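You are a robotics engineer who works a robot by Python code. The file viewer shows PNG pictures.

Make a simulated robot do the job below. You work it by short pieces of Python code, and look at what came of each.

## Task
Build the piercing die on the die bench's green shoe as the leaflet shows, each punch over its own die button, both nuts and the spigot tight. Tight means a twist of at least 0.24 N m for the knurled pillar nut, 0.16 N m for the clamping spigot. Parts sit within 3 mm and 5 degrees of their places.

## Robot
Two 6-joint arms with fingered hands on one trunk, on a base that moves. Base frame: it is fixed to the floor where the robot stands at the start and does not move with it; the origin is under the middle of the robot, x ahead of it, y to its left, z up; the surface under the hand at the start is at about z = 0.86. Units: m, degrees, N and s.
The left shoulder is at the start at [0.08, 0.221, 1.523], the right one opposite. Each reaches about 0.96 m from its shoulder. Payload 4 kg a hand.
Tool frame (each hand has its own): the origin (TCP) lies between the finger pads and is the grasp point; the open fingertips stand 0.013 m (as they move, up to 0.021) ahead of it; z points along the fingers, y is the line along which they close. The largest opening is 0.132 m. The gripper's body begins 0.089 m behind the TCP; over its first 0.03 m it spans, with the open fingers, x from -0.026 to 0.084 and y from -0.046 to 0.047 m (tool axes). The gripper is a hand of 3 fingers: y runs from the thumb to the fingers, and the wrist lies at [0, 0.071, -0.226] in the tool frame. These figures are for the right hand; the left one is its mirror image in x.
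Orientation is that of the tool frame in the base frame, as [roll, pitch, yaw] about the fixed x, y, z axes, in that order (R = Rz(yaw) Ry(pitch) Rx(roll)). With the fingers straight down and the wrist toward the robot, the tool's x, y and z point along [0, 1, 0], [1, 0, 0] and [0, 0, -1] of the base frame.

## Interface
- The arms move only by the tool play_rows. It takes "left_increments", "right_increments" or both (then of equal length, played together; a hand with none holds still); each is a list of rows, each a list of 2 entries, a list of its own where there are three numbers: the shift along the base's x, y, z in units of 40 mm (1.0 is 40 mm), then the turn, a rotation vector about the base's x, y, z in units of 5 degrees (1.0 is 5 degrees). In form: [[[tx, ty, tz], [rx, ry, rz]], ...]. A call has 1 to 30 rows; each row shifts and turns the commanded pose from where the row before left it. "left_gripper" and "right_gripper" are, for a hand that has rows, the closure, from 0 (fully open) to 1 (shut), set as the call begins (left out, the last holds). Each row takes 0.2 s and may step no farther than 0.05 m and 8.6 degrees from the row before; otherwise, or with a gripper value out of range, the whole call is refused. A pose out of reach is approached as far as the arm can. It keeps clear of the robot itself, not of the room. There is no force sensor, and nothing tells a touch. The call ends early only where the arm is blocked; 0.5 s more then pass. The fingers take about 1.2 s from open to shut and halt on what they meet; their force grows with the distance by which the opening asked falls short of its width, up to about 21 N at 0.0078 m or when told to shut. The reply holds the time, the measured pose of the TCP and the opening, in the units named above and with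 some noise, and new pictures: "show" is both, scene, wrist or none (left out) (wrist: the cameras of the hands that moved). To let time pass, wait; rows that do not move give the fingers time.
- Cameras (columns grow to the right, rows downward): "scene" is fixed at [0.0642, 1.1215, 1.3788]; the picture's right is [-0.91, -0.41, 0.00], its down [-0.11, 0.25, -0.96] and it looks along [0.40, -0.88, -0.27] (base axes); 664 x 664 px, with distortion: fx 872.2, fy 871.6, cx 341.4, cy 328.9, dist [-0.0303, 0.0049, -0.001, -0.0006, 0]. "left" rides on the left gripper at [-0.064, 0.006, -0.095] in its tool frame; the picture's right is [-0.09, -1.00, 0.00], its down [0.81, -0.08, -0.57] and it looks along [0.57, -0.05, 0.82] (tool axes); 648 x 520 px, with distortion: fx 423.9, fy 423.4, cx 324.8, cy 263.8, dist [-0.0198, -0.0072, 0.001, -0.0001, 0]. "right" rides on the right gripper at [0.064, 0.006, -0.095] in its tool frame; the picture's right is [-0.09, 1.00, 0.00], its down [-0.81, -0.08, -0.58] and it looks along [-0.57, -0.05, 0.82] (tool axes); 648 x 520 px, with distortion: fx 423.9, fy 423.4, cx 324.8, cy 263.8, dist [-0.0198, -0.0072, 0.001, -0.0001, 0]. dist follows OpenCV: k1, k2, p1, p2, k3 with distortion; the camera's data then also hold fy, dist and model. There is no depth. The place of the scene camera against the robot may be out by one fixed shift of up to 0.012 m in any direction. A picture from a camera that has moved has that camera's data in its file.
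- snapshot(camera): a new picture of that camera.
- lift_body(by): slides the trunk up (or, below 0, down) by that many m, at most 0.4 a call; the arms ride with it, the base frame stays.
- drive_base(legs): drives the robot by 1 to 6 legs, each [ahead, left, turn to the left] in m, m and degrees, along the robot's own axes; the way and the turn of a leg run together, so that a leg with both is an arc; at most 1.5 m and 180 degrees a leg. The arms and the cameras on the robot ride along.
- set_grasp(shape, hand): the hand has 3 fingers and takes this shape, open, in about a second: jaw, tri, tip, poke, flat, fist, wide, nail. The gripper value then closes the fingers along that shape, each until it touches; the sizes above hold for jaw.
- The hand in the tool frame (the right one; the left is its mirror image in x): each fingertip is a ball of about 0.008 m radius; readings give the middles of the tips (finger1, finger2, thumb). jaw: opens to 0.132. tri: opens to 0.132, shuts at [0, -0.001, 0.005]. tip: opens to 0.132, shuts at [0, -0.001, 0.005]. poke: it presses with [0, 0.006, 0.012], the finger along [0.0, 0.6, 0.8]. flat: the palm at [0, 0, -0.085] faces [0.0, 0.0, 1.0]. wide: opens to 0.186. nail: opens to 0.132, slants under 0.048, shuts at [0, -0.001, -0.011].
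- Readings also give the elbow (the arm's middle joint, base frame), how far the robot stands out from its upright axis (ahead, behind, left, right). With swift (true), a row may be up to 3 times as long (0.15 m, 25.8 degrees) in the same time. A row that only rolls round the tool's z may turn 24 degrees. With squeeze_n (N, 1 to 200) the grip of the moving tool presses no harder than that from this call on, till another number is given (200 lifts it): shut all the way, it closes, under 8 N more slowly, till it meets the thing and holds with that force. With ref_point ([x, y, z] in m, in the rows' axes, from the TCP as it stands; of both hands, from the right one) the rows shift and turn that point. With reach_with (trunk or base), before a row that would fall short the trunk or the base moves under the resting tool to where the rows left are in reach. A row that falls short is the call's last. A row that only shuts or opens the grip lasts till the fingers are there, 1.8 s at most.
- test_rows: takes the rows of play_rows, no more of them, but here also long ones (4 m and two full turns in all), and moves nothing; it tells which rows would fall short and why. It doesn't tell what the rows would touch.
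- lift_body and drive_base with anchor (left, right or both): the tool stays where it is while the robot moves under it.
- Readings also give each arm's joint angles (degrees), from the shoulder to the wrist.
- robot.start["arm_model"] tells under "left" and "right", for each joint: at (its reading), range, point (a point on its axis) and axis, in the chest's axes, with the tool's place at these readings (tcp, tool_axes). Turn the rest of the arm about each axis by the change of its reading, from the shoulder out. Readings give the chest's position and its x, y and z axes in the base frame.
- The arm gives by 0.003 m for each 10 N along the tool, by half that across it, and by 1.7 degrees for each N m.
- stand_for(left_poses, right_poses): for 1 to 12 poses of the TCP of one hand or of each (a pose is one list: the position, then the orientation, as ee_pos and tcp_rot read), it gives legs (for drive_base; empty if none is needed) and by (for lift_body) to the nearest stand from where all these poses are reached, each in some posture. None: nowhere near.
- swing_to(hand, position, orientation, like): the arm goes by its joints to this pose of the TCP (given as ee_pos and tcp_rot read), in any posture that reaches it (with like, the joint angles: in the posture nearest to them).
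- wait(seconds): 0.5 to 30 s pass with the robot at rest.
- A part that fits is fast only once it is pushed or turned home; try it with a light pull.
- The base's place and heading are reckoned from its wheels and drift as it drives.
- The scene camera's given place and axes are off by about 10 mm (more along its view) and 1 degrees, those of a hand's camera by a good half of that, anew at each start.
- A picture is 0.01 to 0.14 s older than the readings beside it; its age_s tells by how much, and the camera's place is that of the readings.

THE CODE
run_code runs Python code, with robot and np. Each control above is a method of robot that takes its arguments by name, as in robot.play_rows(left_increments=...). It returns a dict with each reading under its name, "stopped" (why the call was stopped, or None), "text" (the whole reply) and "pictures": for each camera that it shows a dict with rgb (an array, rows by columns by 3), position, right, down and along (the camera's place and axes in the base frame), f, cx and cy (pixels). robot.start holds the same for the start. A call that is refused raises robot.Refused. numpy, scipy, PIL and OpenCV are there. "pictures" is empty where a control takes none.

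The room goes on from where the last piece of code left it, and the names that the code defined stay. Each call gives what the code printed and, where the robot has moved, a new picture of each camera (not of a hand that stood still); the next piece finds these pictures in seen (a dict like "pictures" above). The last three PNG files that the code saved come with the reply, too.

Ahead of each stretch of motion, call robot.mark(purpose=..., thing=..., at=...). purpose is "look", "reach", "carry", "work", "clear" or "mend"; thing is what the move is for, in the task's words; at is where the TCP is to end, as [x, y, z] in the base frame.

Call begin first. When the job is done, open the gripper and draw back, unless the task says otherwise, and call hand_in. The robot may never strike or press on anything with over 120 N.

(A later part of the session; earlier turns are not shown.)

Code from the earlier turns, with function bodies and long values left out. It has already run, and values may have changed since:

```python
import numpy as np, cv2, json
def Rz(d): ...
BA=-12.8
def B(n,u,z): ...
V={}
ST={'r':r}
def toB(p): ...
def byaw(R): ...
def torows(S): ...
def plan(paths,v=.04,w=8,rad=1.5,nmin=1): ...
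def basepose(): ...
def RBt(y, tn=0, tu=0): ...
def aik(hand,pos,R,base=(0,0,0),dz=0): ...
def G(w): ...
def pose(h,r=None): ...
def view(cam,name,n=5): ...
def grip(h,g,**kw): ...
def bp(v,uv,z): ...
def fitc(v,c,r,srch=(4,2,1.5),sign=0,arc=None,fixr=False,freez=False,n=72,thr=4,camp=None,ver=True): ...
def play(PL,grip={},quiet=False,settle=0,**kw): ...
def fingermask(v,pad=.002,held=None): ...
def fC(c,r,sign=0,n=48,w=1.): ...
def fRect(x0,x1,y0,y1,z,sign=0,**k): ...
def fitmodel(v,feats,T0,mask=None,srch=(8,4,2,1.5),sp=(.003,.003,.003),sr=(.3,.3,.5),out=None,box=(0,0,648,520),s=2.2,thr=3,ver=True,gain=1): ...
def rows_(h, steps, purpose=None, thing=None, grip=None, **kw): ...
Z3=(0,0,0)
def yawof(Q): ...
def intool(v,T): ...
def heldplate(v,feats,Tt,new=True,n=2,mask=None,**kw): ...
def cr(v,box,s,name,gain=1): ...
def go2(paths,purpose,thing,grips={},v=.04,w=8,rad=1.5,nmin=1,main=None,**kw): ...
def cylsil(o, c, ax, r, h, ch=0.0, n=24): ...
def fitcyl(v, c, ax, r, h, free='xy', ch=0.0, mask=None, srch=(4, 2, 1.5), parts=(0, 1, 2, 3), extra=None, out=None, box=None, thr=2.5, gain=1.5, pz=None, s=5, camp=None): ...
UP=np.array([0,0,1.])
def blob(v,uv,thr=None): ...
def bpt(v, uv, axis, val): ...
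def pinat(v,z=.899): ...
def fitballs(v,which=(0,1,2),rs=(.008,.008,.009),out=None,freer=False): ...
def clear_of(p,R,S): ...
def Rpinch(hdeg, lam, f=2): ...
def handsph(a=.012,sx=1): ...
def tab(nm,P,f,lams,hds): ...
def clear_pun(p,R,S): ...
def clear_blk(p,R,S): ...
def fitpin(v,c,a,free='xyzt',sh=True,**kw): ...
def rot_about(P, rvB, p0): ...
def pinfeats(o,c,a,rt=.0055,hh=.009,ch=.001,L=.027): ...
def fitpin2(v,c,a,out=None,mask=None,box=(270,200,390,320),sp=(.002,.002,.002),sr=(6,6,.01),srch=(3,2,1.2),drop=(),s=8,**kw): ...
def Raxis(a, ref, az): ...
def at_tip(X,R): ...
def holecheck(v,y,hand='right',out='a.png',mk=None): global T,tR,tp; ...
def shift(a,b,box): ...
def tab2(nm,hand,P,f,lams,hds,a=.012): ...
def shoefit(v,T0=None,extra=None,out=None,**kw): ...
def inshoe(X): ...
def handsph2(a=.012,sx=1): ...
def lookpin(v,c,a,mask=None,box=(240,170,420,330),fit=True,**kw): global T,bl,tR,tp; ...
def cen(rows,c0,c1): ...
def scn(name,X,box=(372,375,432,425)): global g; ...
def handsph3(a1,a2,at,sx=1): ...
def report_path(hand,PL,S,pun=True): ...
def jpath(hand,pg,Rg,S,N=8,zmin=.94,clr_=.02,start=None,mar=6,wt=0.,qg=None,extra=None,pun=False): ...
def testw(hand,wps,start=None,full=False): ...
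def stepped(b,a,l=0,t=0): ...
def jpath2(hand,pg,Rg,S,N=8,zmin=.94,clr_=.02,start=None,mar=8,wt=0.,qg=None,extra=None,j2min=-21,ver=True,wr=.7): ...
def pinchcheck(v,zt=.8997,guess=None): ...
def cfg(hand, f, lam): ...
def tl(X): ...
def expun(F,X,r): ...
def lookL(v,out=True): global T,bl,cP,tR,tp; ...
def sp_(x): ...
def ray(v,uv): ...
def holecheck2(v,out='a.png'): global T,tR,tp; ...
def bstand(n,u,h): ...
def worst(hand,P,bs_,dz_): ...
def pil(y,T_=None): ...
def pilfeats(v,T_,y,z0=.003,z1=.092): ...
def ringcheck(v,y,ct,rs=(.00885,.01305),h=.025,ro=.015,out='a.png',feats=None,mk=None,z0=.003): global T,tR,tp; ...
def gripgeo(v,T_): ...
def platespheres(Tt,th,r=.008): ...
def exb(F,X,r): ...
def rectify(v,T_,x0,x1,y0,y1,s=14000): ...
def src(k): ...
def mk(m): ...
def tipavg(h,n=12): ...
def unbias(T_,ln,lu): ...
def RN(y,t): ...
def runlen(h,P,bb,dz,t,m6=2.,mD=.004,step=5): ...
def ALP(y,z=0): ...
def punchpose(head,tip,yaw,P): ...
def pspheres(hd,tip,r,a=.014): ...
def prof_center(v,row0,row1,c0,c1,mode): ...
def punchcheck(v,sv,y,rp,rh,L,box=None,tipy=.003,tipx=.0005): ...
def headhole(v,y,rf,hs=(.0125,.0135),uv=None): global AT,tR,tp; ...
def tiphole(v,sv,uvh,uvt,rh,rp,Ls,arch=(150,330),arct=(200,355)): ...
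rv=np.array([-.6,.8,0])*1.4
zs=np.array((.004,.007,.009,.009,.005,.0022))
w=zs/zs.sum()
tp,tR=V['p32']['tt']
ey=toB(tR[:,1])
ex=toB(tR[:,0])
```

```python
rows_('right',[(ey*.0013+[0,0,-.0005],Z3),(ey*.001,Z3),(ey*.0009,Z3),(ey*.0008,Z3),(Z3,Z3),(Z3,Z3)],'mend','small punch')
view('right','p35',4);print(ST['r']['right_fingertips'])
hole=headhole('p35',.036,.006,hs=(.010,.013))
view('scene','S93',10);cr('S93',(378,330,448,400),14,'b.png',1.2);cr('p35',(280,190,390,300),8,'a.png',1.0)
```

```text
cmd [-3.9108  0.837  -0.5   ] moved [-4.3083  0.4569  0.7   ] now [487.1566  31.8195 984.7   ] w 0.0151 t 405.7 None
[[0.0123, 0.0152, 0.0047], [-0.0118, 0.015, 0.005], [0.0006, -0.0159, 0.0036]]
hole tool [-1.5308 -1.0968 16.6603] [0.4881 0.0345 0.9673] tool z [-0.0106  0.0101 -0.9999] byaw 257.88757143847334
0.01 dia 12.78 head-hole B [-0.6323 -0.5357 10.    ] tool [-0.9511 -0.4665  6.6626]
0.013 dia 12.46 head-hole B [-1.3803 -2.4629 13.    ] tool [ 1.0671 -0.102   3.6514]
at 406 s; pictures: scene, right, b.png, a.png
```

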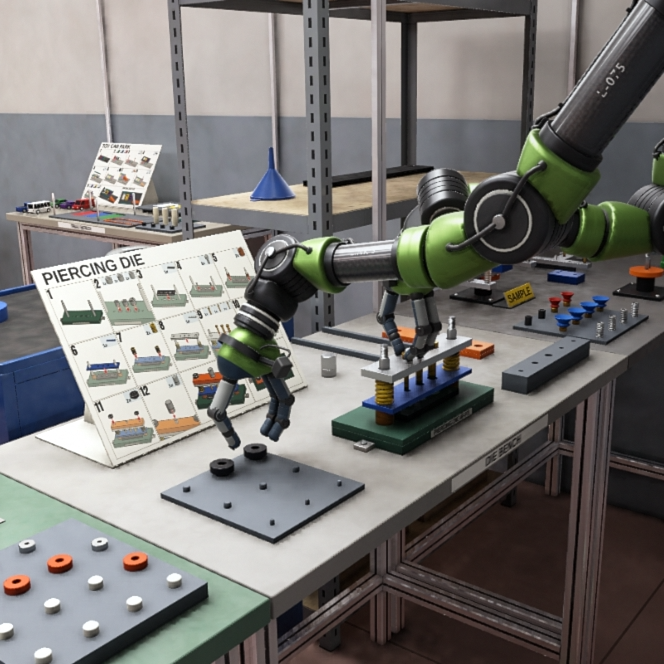

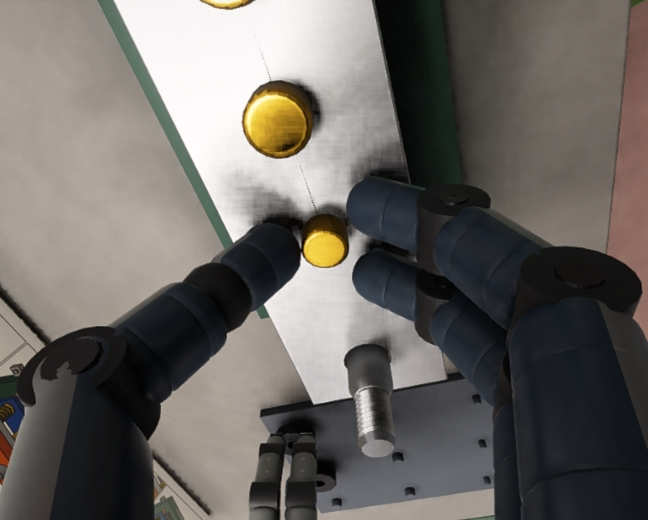

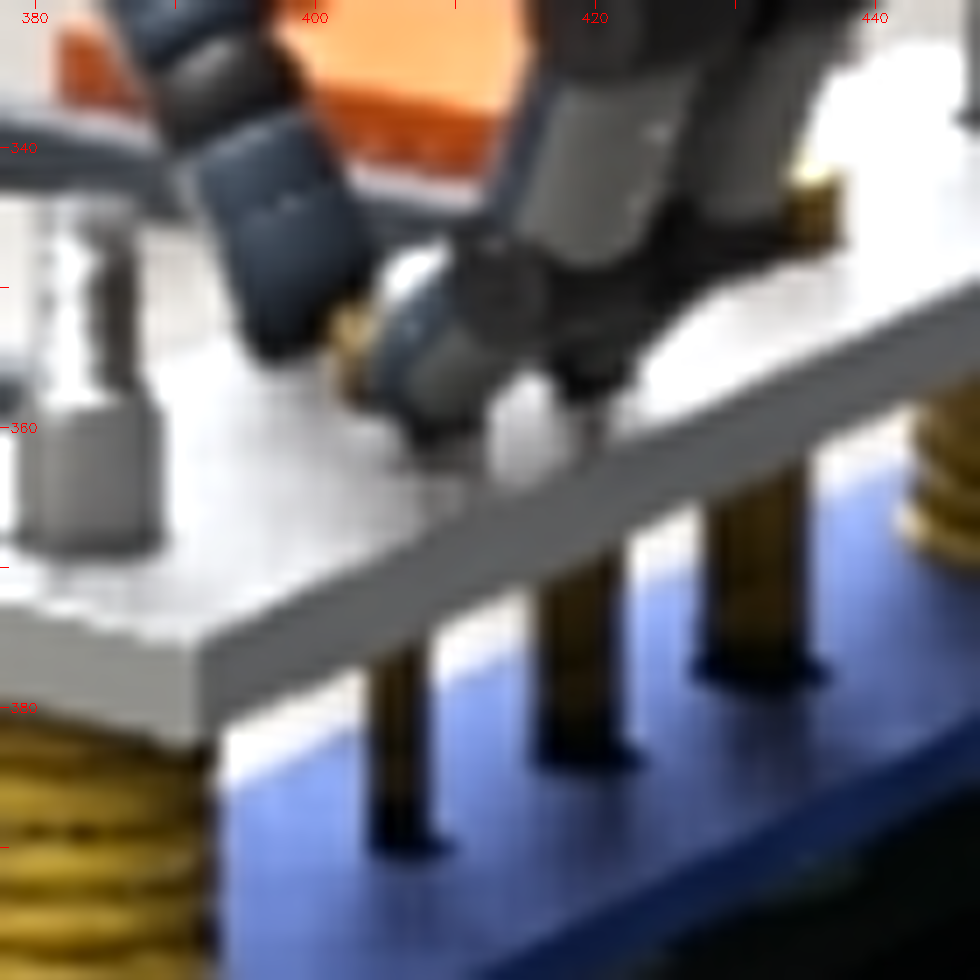

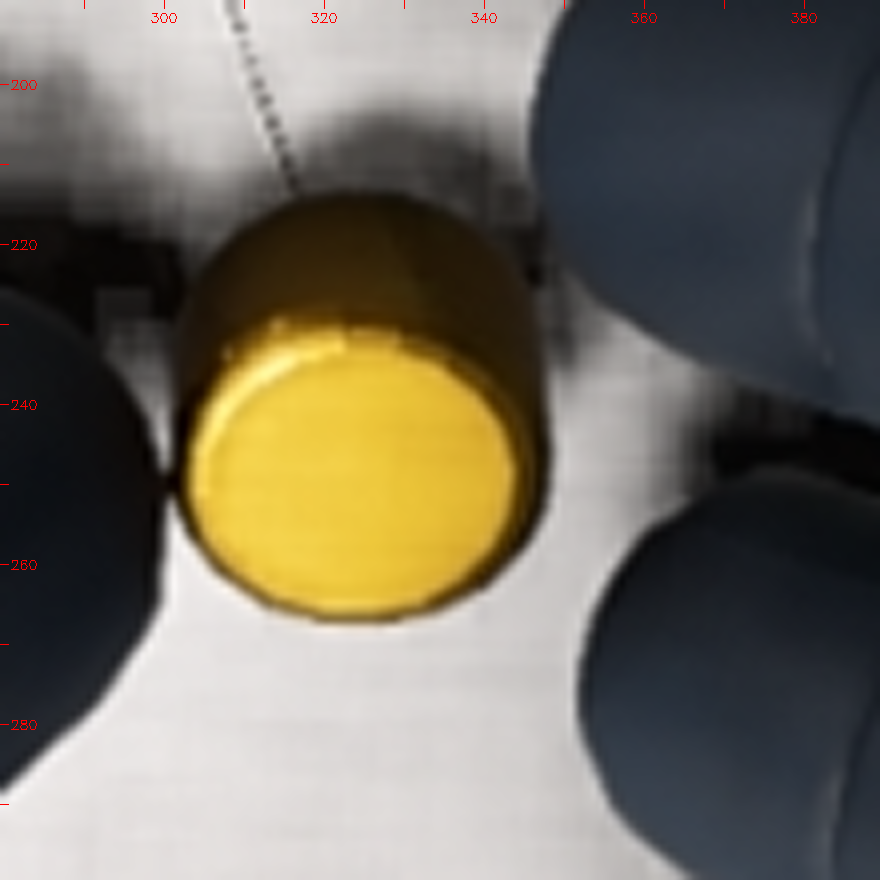

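```python
PLACED=[-.036,0,.036]
print('blue pick byaw',byaw(V['r2']['tt'][1]),toB(V['r2']['tt'][0]))
ORG=[fC([0,y,0],.0087,1) for y in(.095,-.095)]+fRect(-.028,.028,-.115,.115,0,0)
OT=(B(.6605,-.3585,.8777),Rz(BA-92.1))
for v in('s11','A10'):
    o_=fitmodel(v,ORG,OT,fingermask(v),sr=(.3,.3,2),sp=(.005,.005,.001),srch=(8,4,2,1.5),out='a.png' if v=='s11' else None,box=(140,300,480,500),s=4);print(toB(o_[0])*1000,yawof(o_[1]))
    if v=='s11': OT=o_
for v,pts in(('s11',[(283,355),(289,351),(472,466),(468,470)]),):
    for uv in pts: print(uv,toB(bp(v,uv,.8597)),toB(bp(v,uv,.868)))
cr('s11',(270,335,330,385),14,'b.png');cr('s11',(255,390,325,440),14,'c.png')
```

```text
blue pick byaw 358.64542672738776 [ 0.587  -0.4409  0.8851]
s11 shift mm [ 0.4629 -2.6385  0.1587] rot deg [-0.0367 -0.0324  0.1984]
    [('c[ 0. 95.  0.]', 48, 48, 0.14), ('c[  0. -95.   0.]', 28, 28, 0.1), ('l[-28.   0.   0.]', 43, 43, -0.06), ('l[28.  0.  0.]', 41, 41, 0.02), ('l[  0. 115.   0.]', 11, 11, 0.14)]
[ 657.8463 -358.866   877.8587] -91.90161282620745
A10 shift mm [-1.7963  1.6311 -0.4071] rot deg [ 0.0392  0.0319 -0.1019]
    [('c[  0. -95.   0.]', 48, 48, 0.12), ('l[-28.   0.   0.]', 34, 34, -0.05), ('l[28.  0.  0.]', 37, 37, 0.03), ('l[   0. -115.    0.]', 11, 11, 0.09)]
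[ 659.5358 -357.125   877.4496] -92.00350261932525
(283, 355) [ 0.6156 -0.3142  0.8597] [ 0.6107 -0.3066  0.868 ]
(289, 351) [ 0.6167 -0.3058  0.8597] [ 0.6118 -0.2985  0.868 ]
(472, 466) [ 0.9273 -0.3228  0.8597] [ 0.9136 -0.315   0.868 ]
(468, 470) [ 0.931  -0.3322  0.8597] [ 0.9172 -0.3242  0.868 ]
at 406 s; pictures: a.png, b.png, c.png
```

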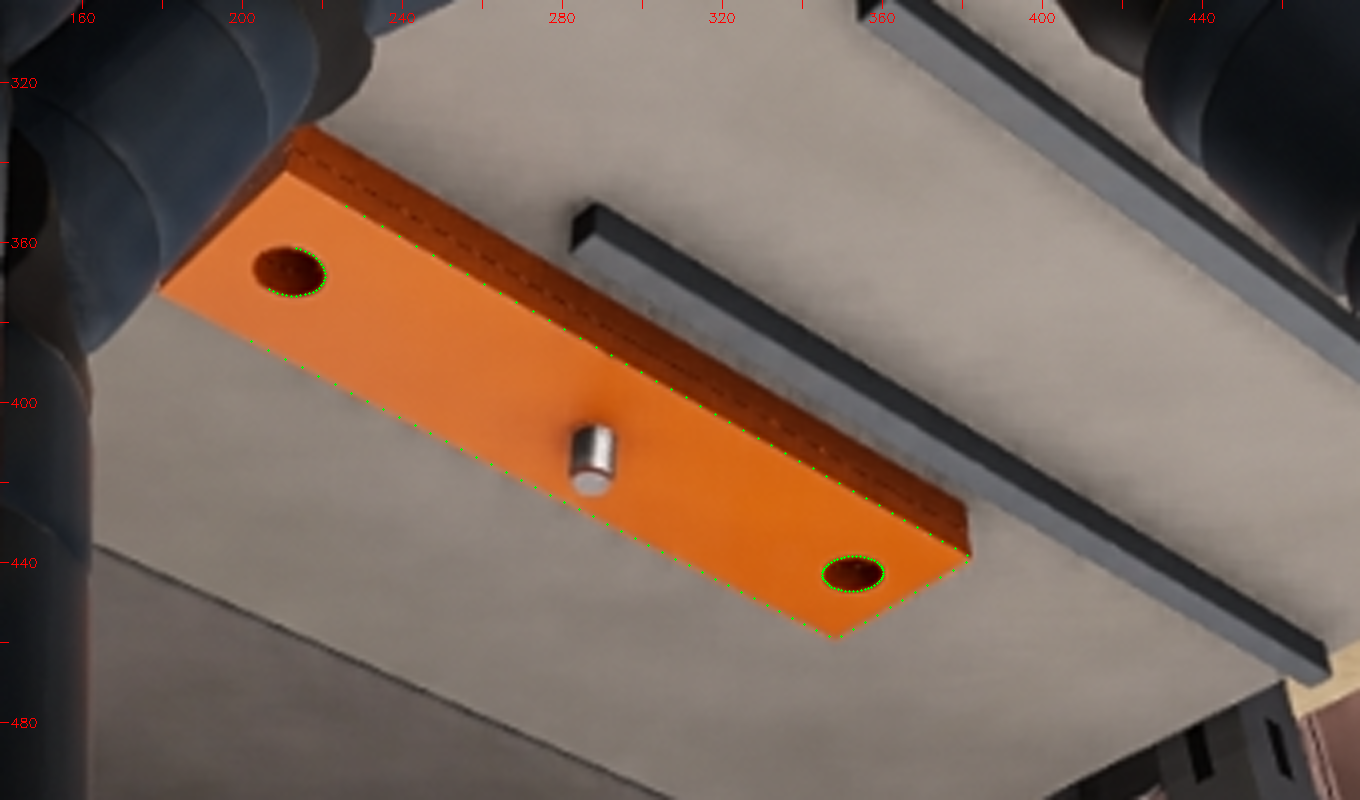

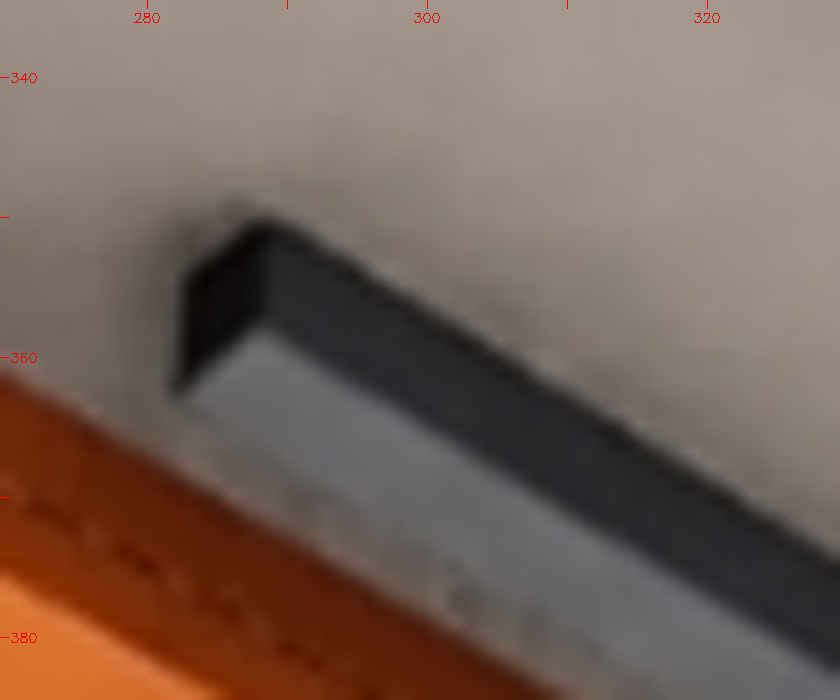

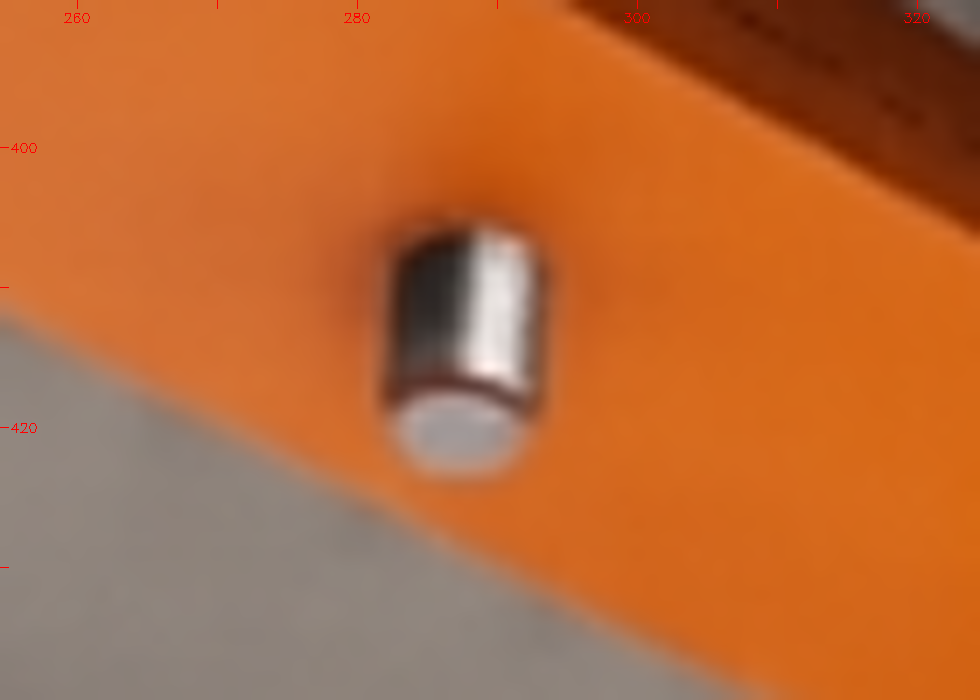

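```python
OT=(B(.6587,-.358,.8777),Rz(BA-91.95))
p0,R0_=pose('right');RO=RBt(178.05);tg=OT[0]+UP*.03
b,dz_=basepose();print([np.round(aik('right',OT[0]+UP*z,RO,b,dz_)) for z in(0,.03,.15)])
W=[(p0+UP*.025+B(.003,0,0),R0_),(B(.525,-.02,1.038),RBt(243)),(B(.60,-.19,1.02),RBt(210)),(tg+B(-.008,.02,.04),RBt(183)),(tg,RO)]
PL=plan({'right':W},.04,8,1.0);report_path('right',PL,handsph2(.03),False)
print([np.round(toB(p),3).tolist() for p,R in PL['right']])
```

```text
[array([ 15.,  29.,   0.,  46., -41., -78., -82.]), array([ 15.,  27.,   0.,  55., -40., -83., -86.]), array([  15.,   25.,    0.,   78.,  -41.,  -99., -100.])]
right 14 margins [34, 32, 28, 24, 22, 22, 21, 21, 21, 22, 24, 25, 28, 31, 32] end [ 15.  27.   0.  55. -40. -83. -86.]
pil [34, 33, 45, 69, 47, 35, 46, 68, 96, 123, 154, 188, 220, 232, 233]
zmin [0.97, 0.987, 1.006, 1.019, 1.021, 1.017, 1.013, 1.009, 1.0, 0.985, 0.968, 0.951, 0.93, 0.906, 0.894]
max joint step [5. 3. 0. 9. 2. 4. 5.] j6 [-81. -83. -87. -91. -93. -93. -94. -94. -94. -93. -91. -90. -87. -84. -83.]
[[0.487, 0.033, 0.984], [0.49, 0.032, 1.001], [0.504, 0.011, 1.02], [0.522, -0.019, 1.032], [0.539, -0.053, 1.034], [0.556, -0.089, 1.031], [0.572, -0.126, 1.027], [0.588, -0.163, 1.023], [0.602, -0.199, 1.014], [0.615, -0.234, 0.999], [0.627, -0.268, 0.982], [0.639, -0.303, 0.965], [0.649, -0.333, 0.943], [0.656, -0.352, 0.92], [0.659, -0.358, 0.908]]
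at 406 s; pictures: none, as the robot has not moved
```

```python
robot.mark(purpose='reach',thing='top plate',at=[float(x) for x in tg])
rw=torows(PL['right']);t=robot.test_rows(right_increments=rw)['text'];assert 'every row' in t,t
play(PL,{'right':G(.062)},squeeze_n=200)
view('right','o1',5);m=fingermask('o1');OT=fitmodel('o1',ORG,OT,m,sr=(.3,.3,1),out='a.png');Tt=intool('o1',OT);print(toB(OT[0])*1000,yawof(OT[1]),Tt[0]*1000);gripgeo('o1',OT)
view('scene','S94',10);cr('S94',(350,310,480,420),10,'b.png',1.1)
```

```text
right B [ 0.6559 -0.3608  0.9029] byaw 178.16 z [ 0.0002  0.0021 -1.    ] w 0.062 [15.6, 25.9, 0.0, 55.2, -40.4, -81.7, -85.6]
t 409.6 stopped None base [-0.0115, -0.0526, -1.1] chest z 1.5426
  err mm [-2.7836 -2.8472 -4.8006] deg [ 0.1127 -0.0404  0.1069]
o1 shift mm [ 0.6765  1.1242 -1.8559] rot deg [-0.0087  0.053   0.0302]
    [('c[ 0. 95.  0.]', 48, 48, -0.06), ('l[-28.   0.   0.]', 34, 35, 0.01), ('l[28.  0.  0.]', 36, 36, -0.01), ('l[  0. 115.   0.]', 11, 11, 0.14)]
[ 659.8006 -358.7143  875.8441] -91.91982415005174 [-3.8086  2.2004 27.0607]
ball 0 [12.  39.   5.8] r 8.0
ball 1 [-12.   39.    6.9] r 8.0
ball 2 [  0.  -40.7   5.7] r 9.0
o1 balls in plate frame [[-36.8, -15.9, 21.3], [-36.8, 8.1, 20.2], [42.9, -3.8, 21.3]]
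at 410 s; pictures: scene, right, a.png, b.png
```

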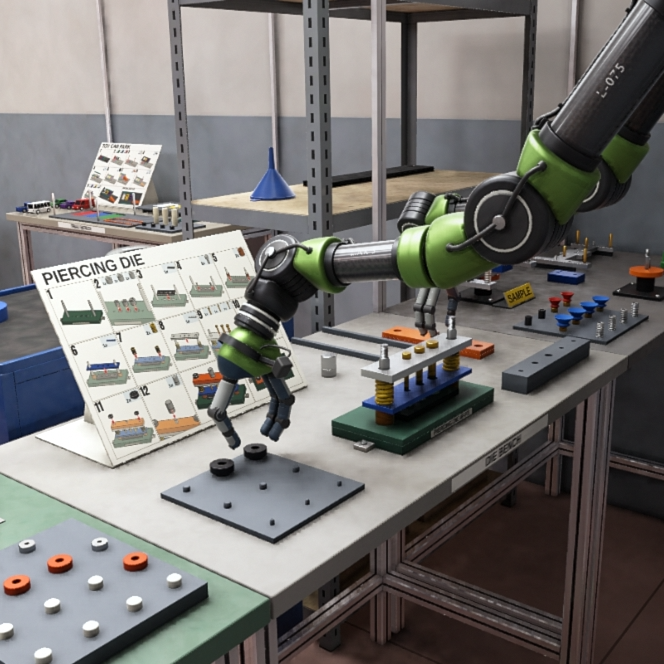

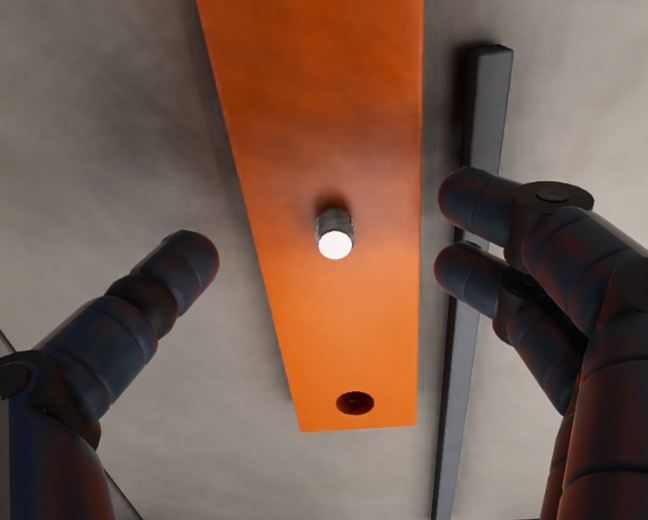

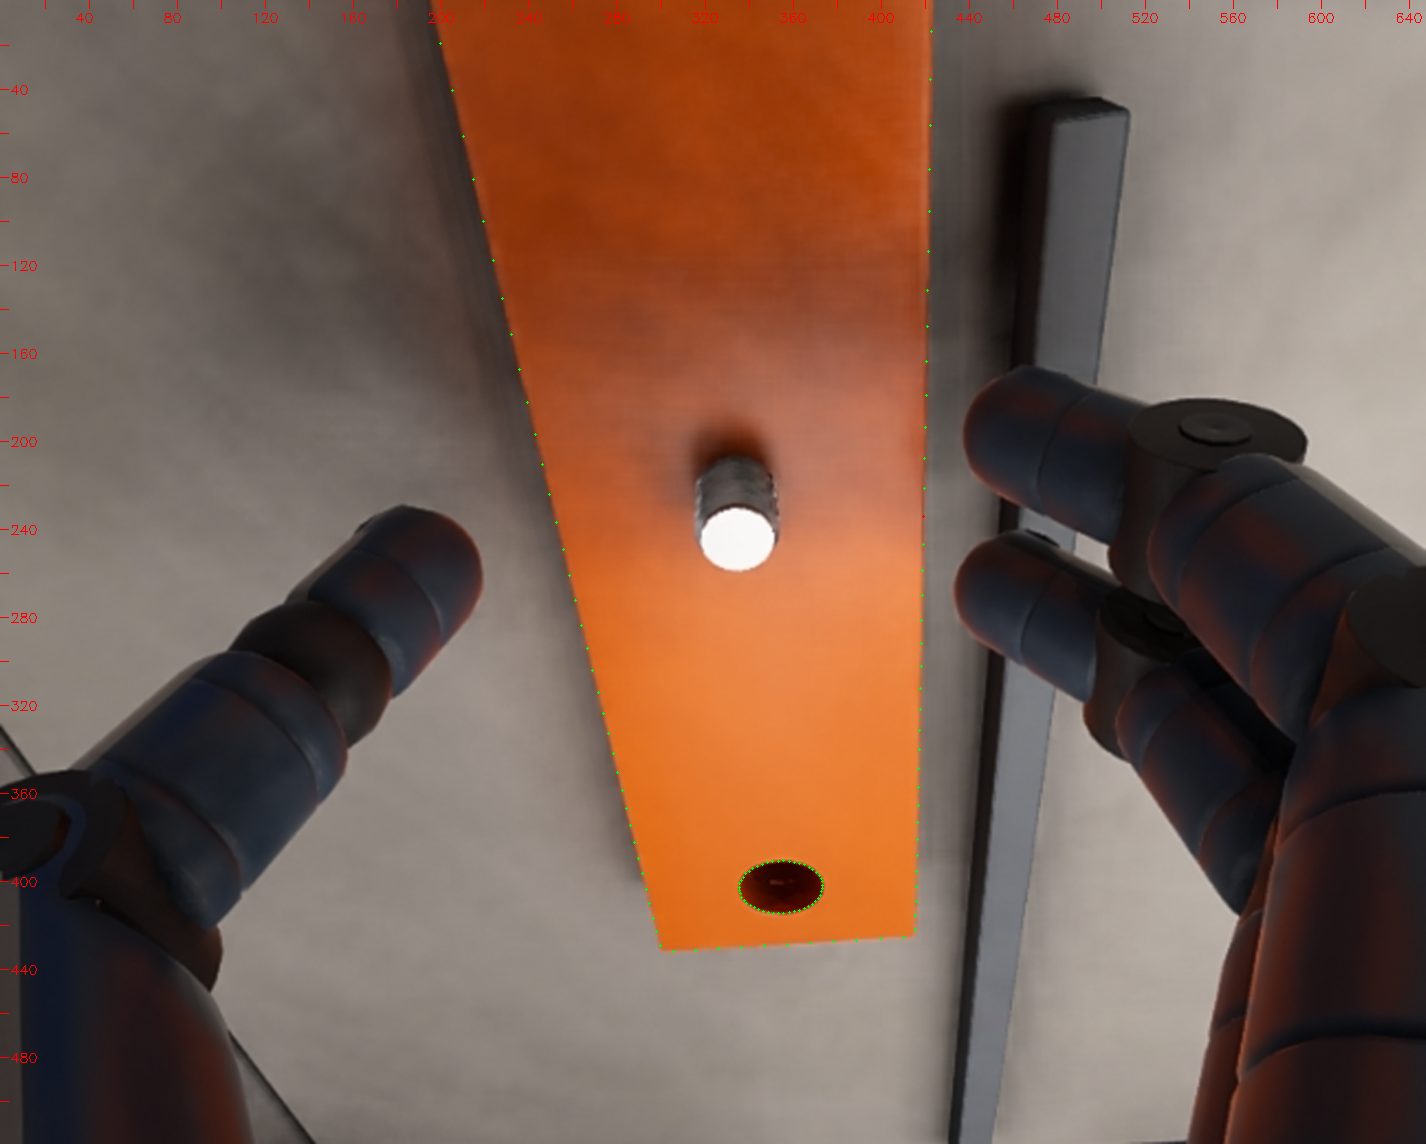

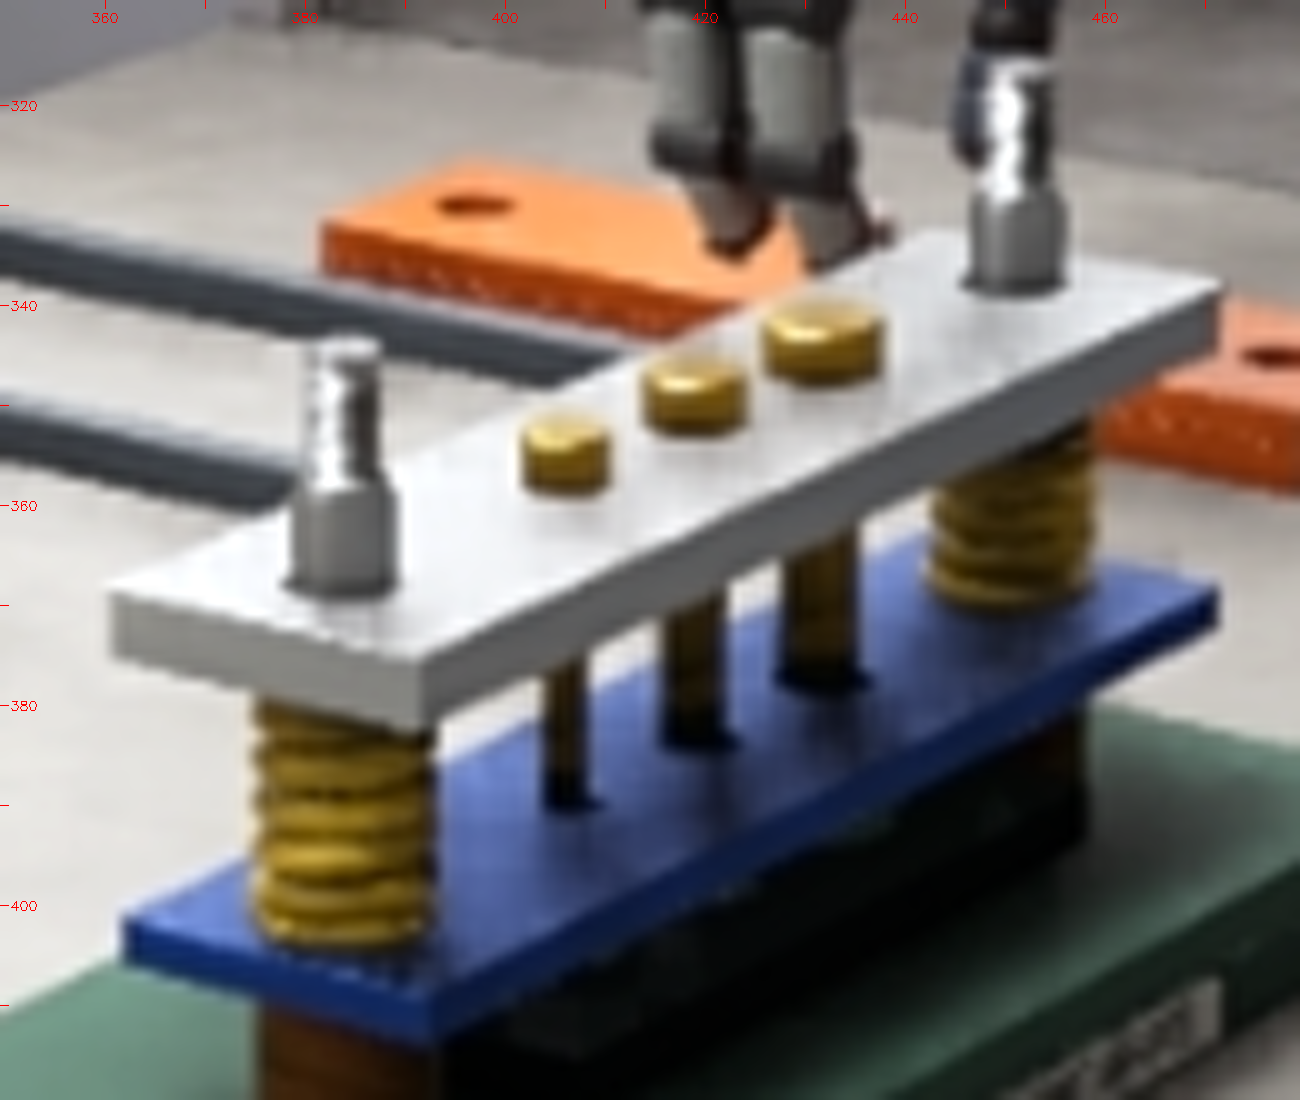

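```python
v='o1';cr(v,(410,20,530,170),7,'a.png',1.8)
def inT(P,T_): return np.round(T_[1].T@(P-T_[0])*1000,1)
zt=OT[0][2]
for nm,uv in(('bottom near corner',(468.5,46.5)),('bottom edge',(459.5,160)),('bottom edge',(447,310)),('bottom edge',(433,500))): print(nm,inT(bp(v,uv,zt-.018),OT))
for h in(.006,.008,.010,.012):
    print(h,[inT(bp(v,uv,zt-.018+h),OT).tolist() for uv in((479.5,54),(470.5,160),(456,310),(513,50),(499,160),(477,320))])
c,r,E=fitc(v,OT[0]+UP*.014,.0045,sign=-1,srch=(6,3,1.5));print(inT(c,OT))
```

```text
bottom near corner [-45.1 -45.7 -18. ]
bottom edge [-44.7 -10.  -18. ]
bottom edge [-44.   58.8 -18. ]
bottom edge [-44.2 227.9 -18. ]
0.006 [[-46.7, -44.4, -12.0], [-46.6, -12.1, -12.0], [-46.1, 53.8, -12.0], [-56.2, -44.5, -12.1], [-56.0, -11.1, -12.1], [-55.4, 60.5, -12.0]]
0.008 [[-46.1, -44.8, -10.0], [-46.0, -13.0, -10.0], [-45.5, 51.9, -10.0], [-55.5, -44.9, -10.1], [-55.3, -12.0, -10.1], [-54.6, 58.5, -10.0]]
0.01 [[-45.4, -45.1, -8.0], [-45.4, -13.8, -8.0], [-44.9, 50.1, -8.0], [-54.7, -45.2, -8.1], [-54.5, -12.9, -8.1], [-53.9, 56.6, -8.0]]
0.012 [[-44.8, -45.5, -6.0], [-44.8, -14.7, -6.0], [-44.2, 48.3, -6.0], [-53.9, -45.6, -6.1], [-53.8, -13.7, -6.1], [-53.1, 54.7, -6.0]]
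o1 B [ 659.6177 -358.7517  889.8441] dia 10.08 n 72/72 rms 0.14
[ 0.  -0.2 14. ]
at 410 s; pictures: a.png
```

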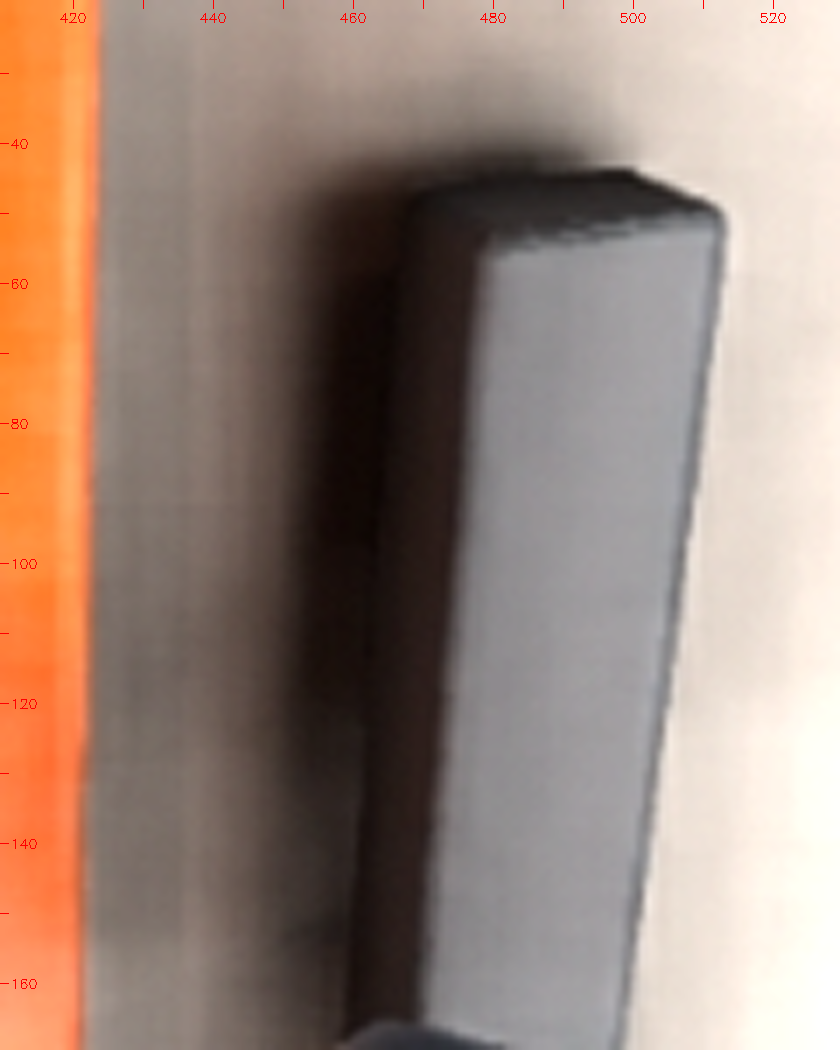

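```python
d=toB(OT[1]@np.array([-.0004,.0039,-.0205]));print(d)
rows_('right',[(d*[.6,.6,.2],Z3),(d*[.4,.4,.35],Z3),(d*[0,0,.3],Z3),(d*[0,0,.15],Z3)],'reach','top plate')
OT,Tt=heldplate('o2',ORG,(np.array([0,.002,.0065]),Tt[1]),hand='right',ver=False,n=4,out='a.png');gripgeo('o2',OT)
```

```text
[ 0.0039  0.0003 -0.0205]
cmd [  3.9088   0.2882 -20.5002] moved [  7.4024   3.5277 -19.3   ] now [ 661.7694 -358.4948  884.7   ] w 0.062 t 410.7 None
in tool [ 2.0512 -1.1378  8.3166] normal tool [-0.0156 -0.1032] lean B [ 0.0067 -0.1782] B [ 658.6776 -358.7108  876.4772] yaw -92.01
ball 0 [12.  39.1  5.2] r 8.0
ball 1 [-12.  39.   7.] r 8.0
ball 2 [  0.  -40.7   5.6] r 9.0
o2 balls in plate frame [[-40.2, -10.0, 3.0], [-40.2, 14.0, 1.2], [39.6, 2.1, 2.8]]
at 411 s; pictures: scene, right, a.png
```

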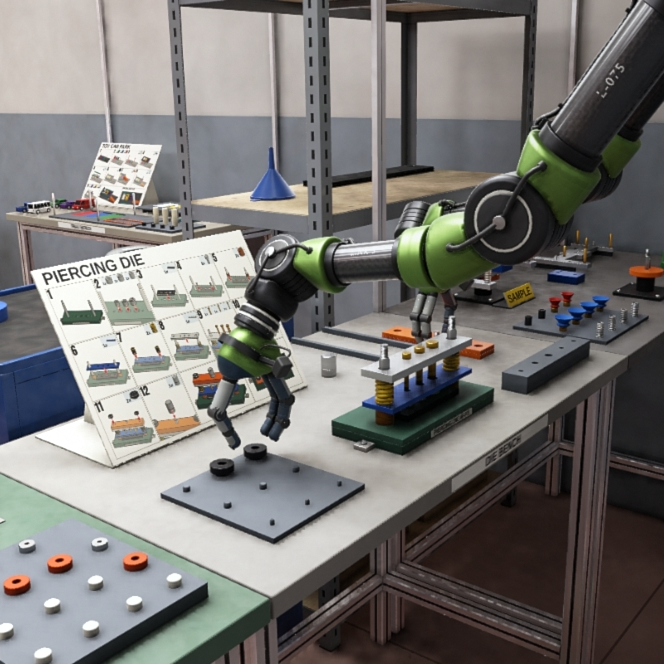

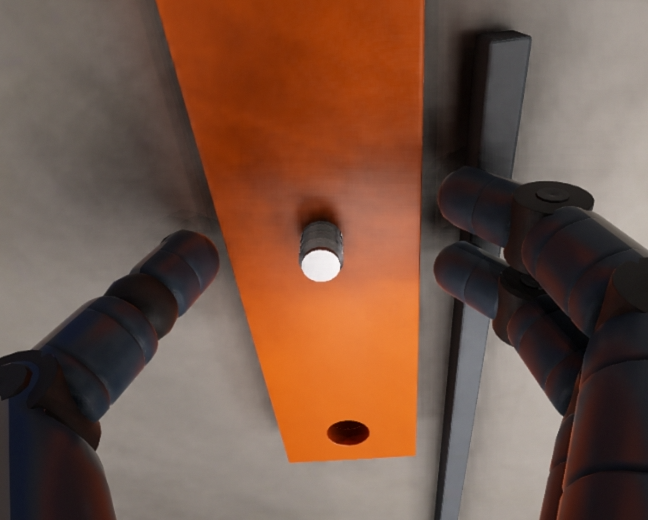

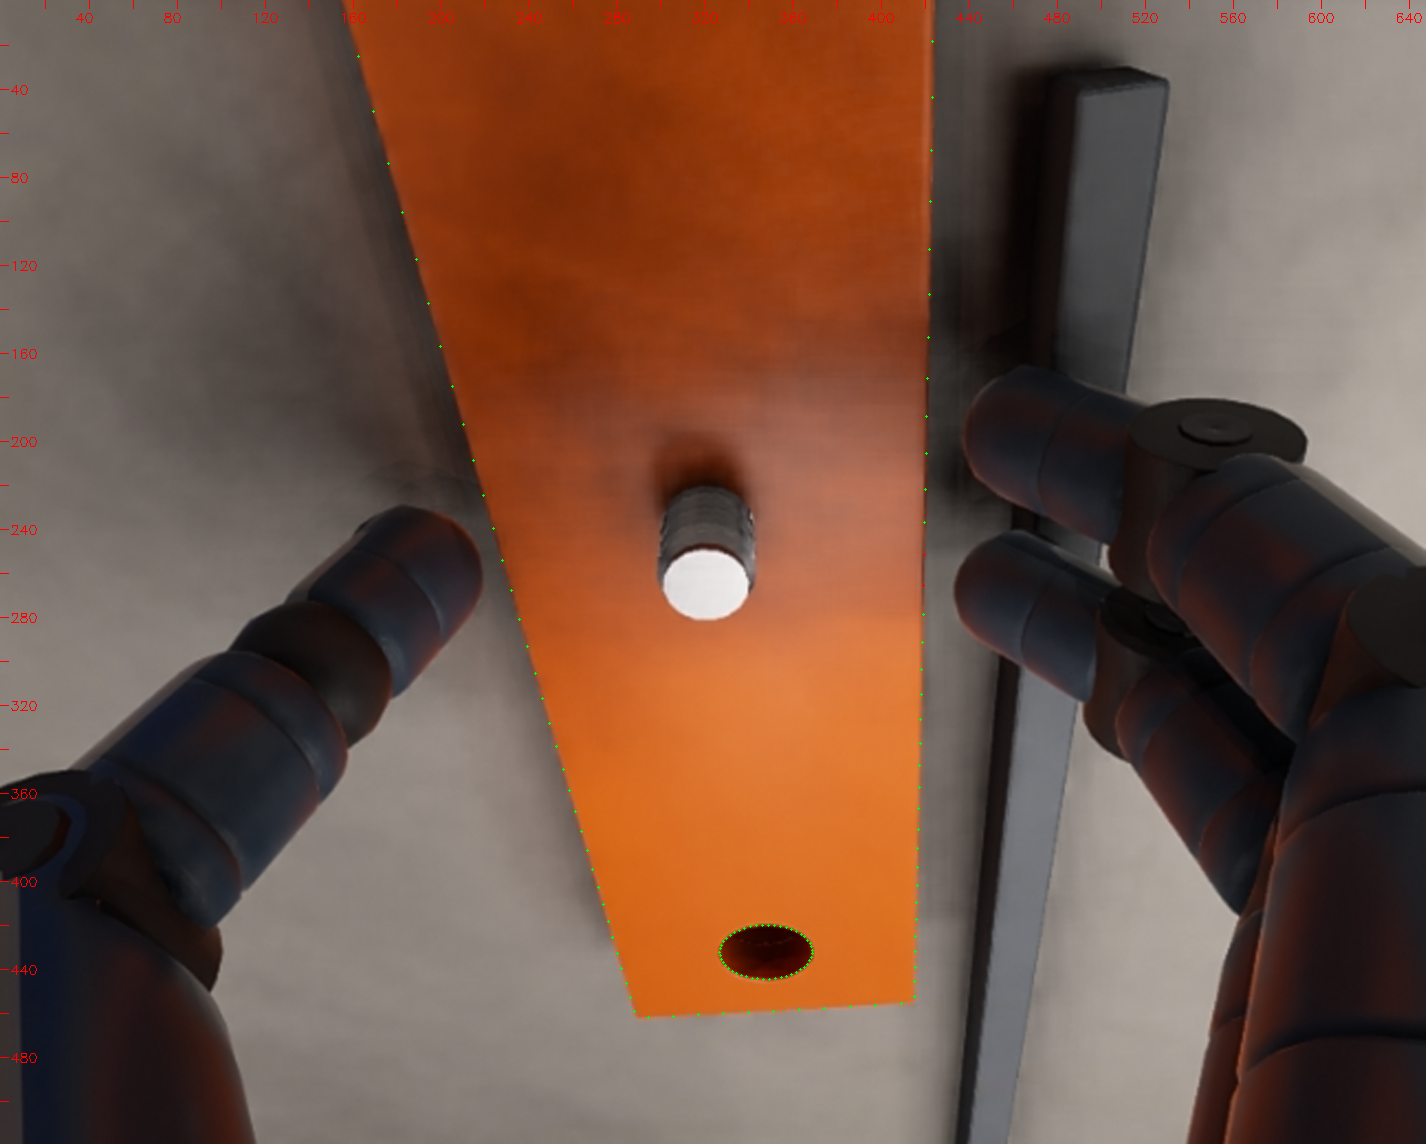

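```python
Q=OT[1]
st=[(toB(Q@np.array(x)),Z3) for x in([.0026,-.0014,-.0012],[.001,-.0006,-.0025],[.0004,0,-.0025],[.0002,0,-.0015])]
rows_('right',st,'reach','top plate')
OT,Tt=heldplate('o3',ORG,(np.array([0,.003,.0007]),Tt[1]),hand='right',ver=False,n=4,out='a.png');gripgeo('o3',OT);print(ST['r']['right_fingertips'])
```

```text
cmd [-2.1472 -4.1032 -7.7126] moved [-0.5633 -4.7426 -7.7   ] now [ 661.2061 -363.2375  877.    ] w 0.062 t 411.9 None
in tool [0.5651 3.5251 1.4047] normal tool [-0.0859  0.0232] lean B [-0.0366 -0.1544] B [ 658.6133 -359.06    877.1182] yaw -92.01
ball 0 [12.  39.1  5. ] r 8.0
ball 1 [-12.   40.4   5.1] r 8.0
ball 2 [  0.  -40.9   6.3] r 9.0
o3 balls in plate frame [[-35.6, -11.5, -3.6], [-36.9, 12.5, -3.6], [44.5, 0.7, -4.9]]
[[0.0127, 0.0391, 0.0053], [-0.0119, 0.0384, 0.0043], [0.0007, -0.0395, 0.0037]]
at 412 s; pictures: scene, right, a.png
```

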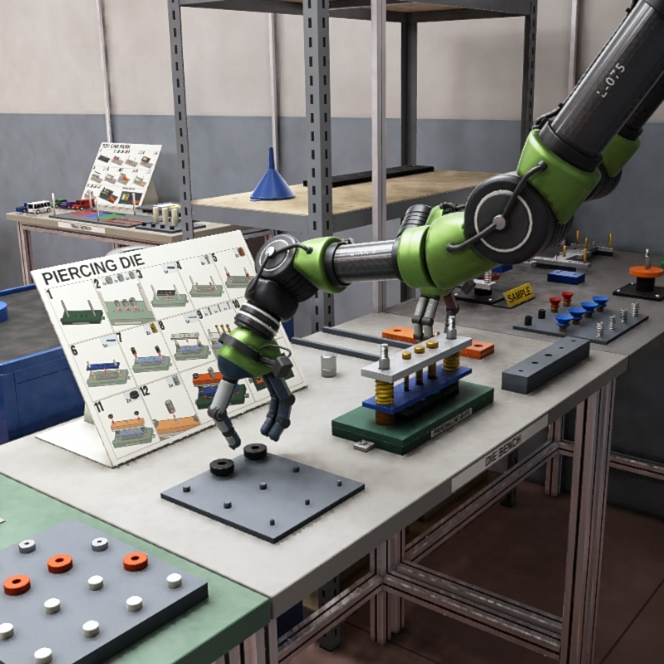

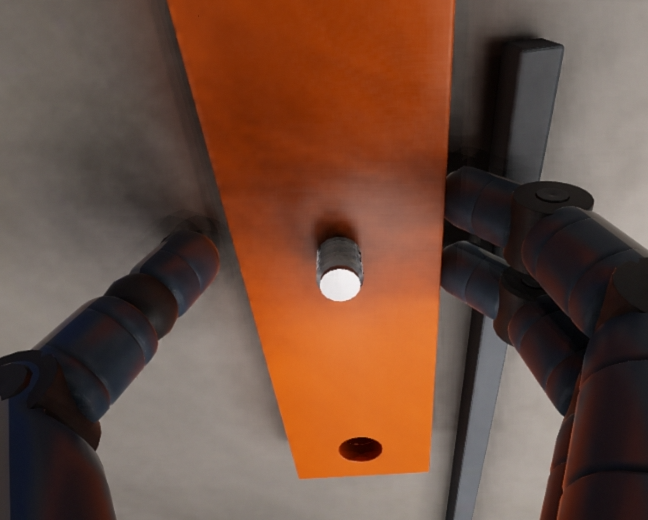

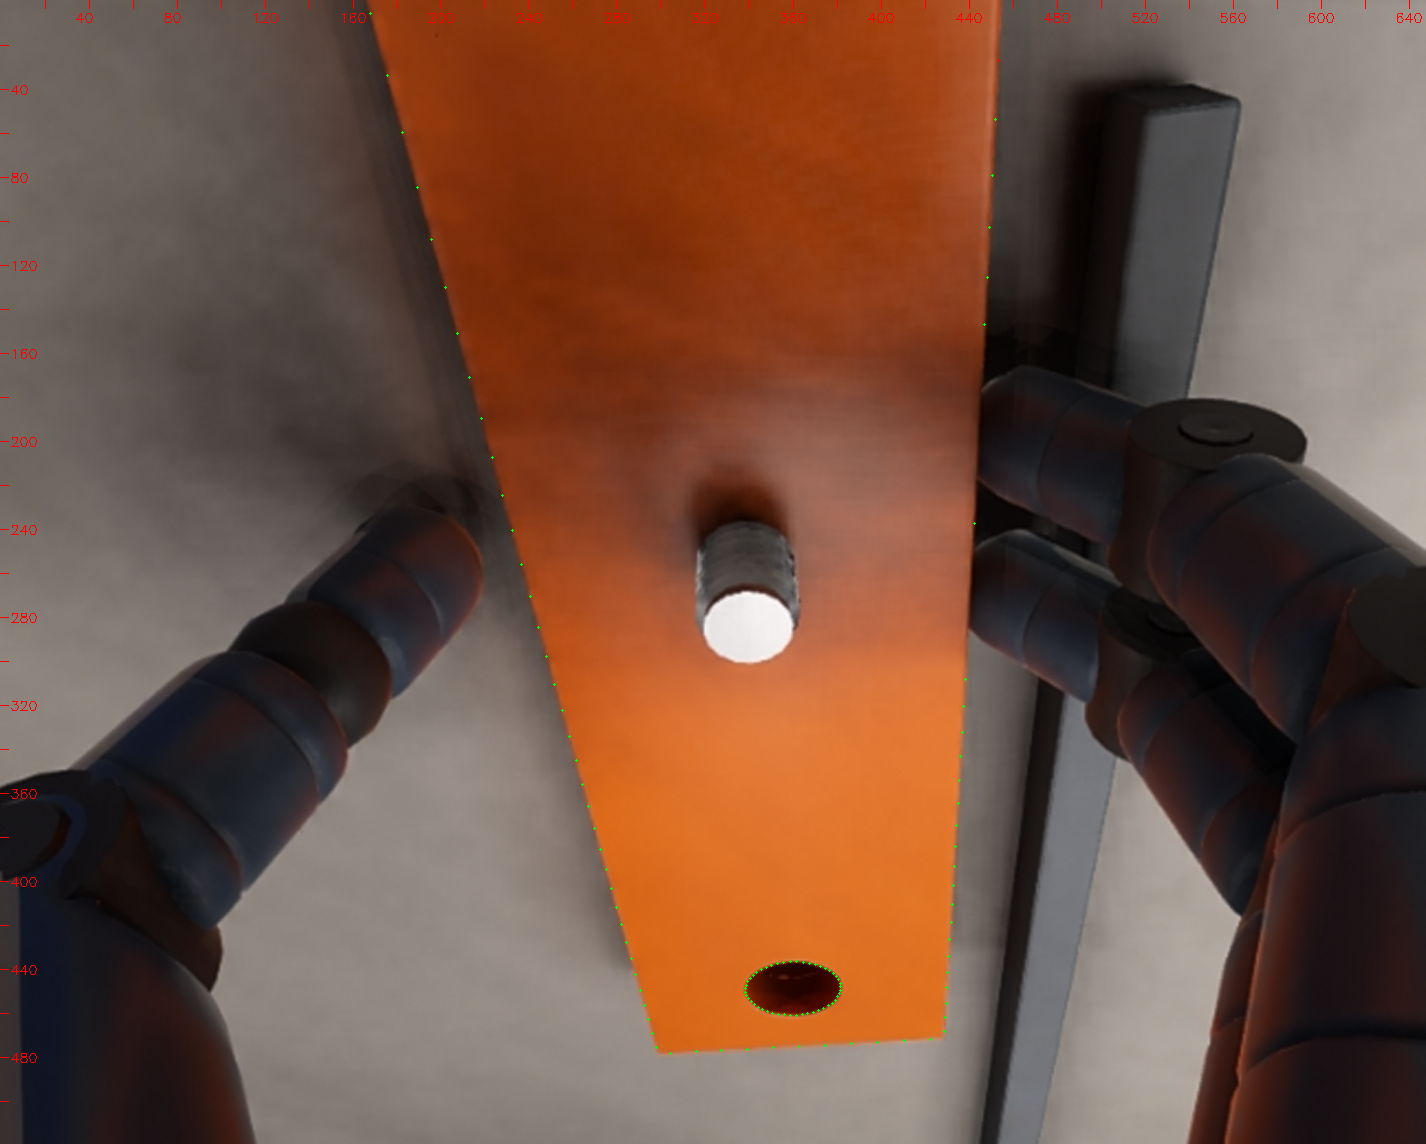

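```python
rows_('right',[(toB(OT[1]@np.array([.0004,-.0004,-.0022])),Z3),(Z3,Z3)],'reach','top plate')
grip('right',1,squeeze_n=200)
OT,Tt=heldplate('o4',ORG,(np.array([0,.0,-.0005]),Tt[1]),hand='right',ver=False,n=3,srch=(14,7,3,1.5));T4=Tt
if abs(Tt[0][2])<.002 and .047<ST['r']['right_grip_width']<.056:
    rows_('right',[((0,0,.002),Z3),((0,0,.003),Z3),((0,0,.005),Z3),((0,0,.005),Z3),((0,0,.003),Z3)],'carry','top plate')
    OT,Tt=heldplate('o5',ORG,Tt,hand='right',ver=False,srch=(12,6,3,1.5),n=4,out='a.png');print(ST['r']['right_fingertips'])
```

```text
cmd [-0.4124 -0.3798 -2.2013] moved [-2.3315 -0.1195 -0.5   ] now [ 658.8747 -363.357   876.5   ] w 0.0615 t 412.4 None
w 0.0513 [[0.0117, 0.0363, 0.0047], [-0.0121, 0.0372, 0.0047], [0.0003, -0.0307, 0.0027]] None 413.8
in tool [ 0.4641  3.0244 -1.1839] normal tool [-0.1453  0.1398] lean B [ 0.0025 -0.3622] B [ 658.4554 -359.58    876.707 ] yaw -91.92
cmd [ 0.  0. 18.] moved [ 0.1818  0.554  15.7   ] now [ 659.2204 -363.0733  892.2   ] w 0.0514 t 415.4 None
in tool [ 0.5672  3.1697 -0.2498] normal tool [0.1296 1.0191] lean B [-0.1615  1.0196] B [ 658.6274 -360.6573  893.5216] yaw -91.89
[[0.0117, 0.0363, 0.0047], [-0.0121, 0.0372, 0.0047], [0.0003, -0.0307, 0.0027]]
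at 415 s; pictures: scene, right, a.png
```

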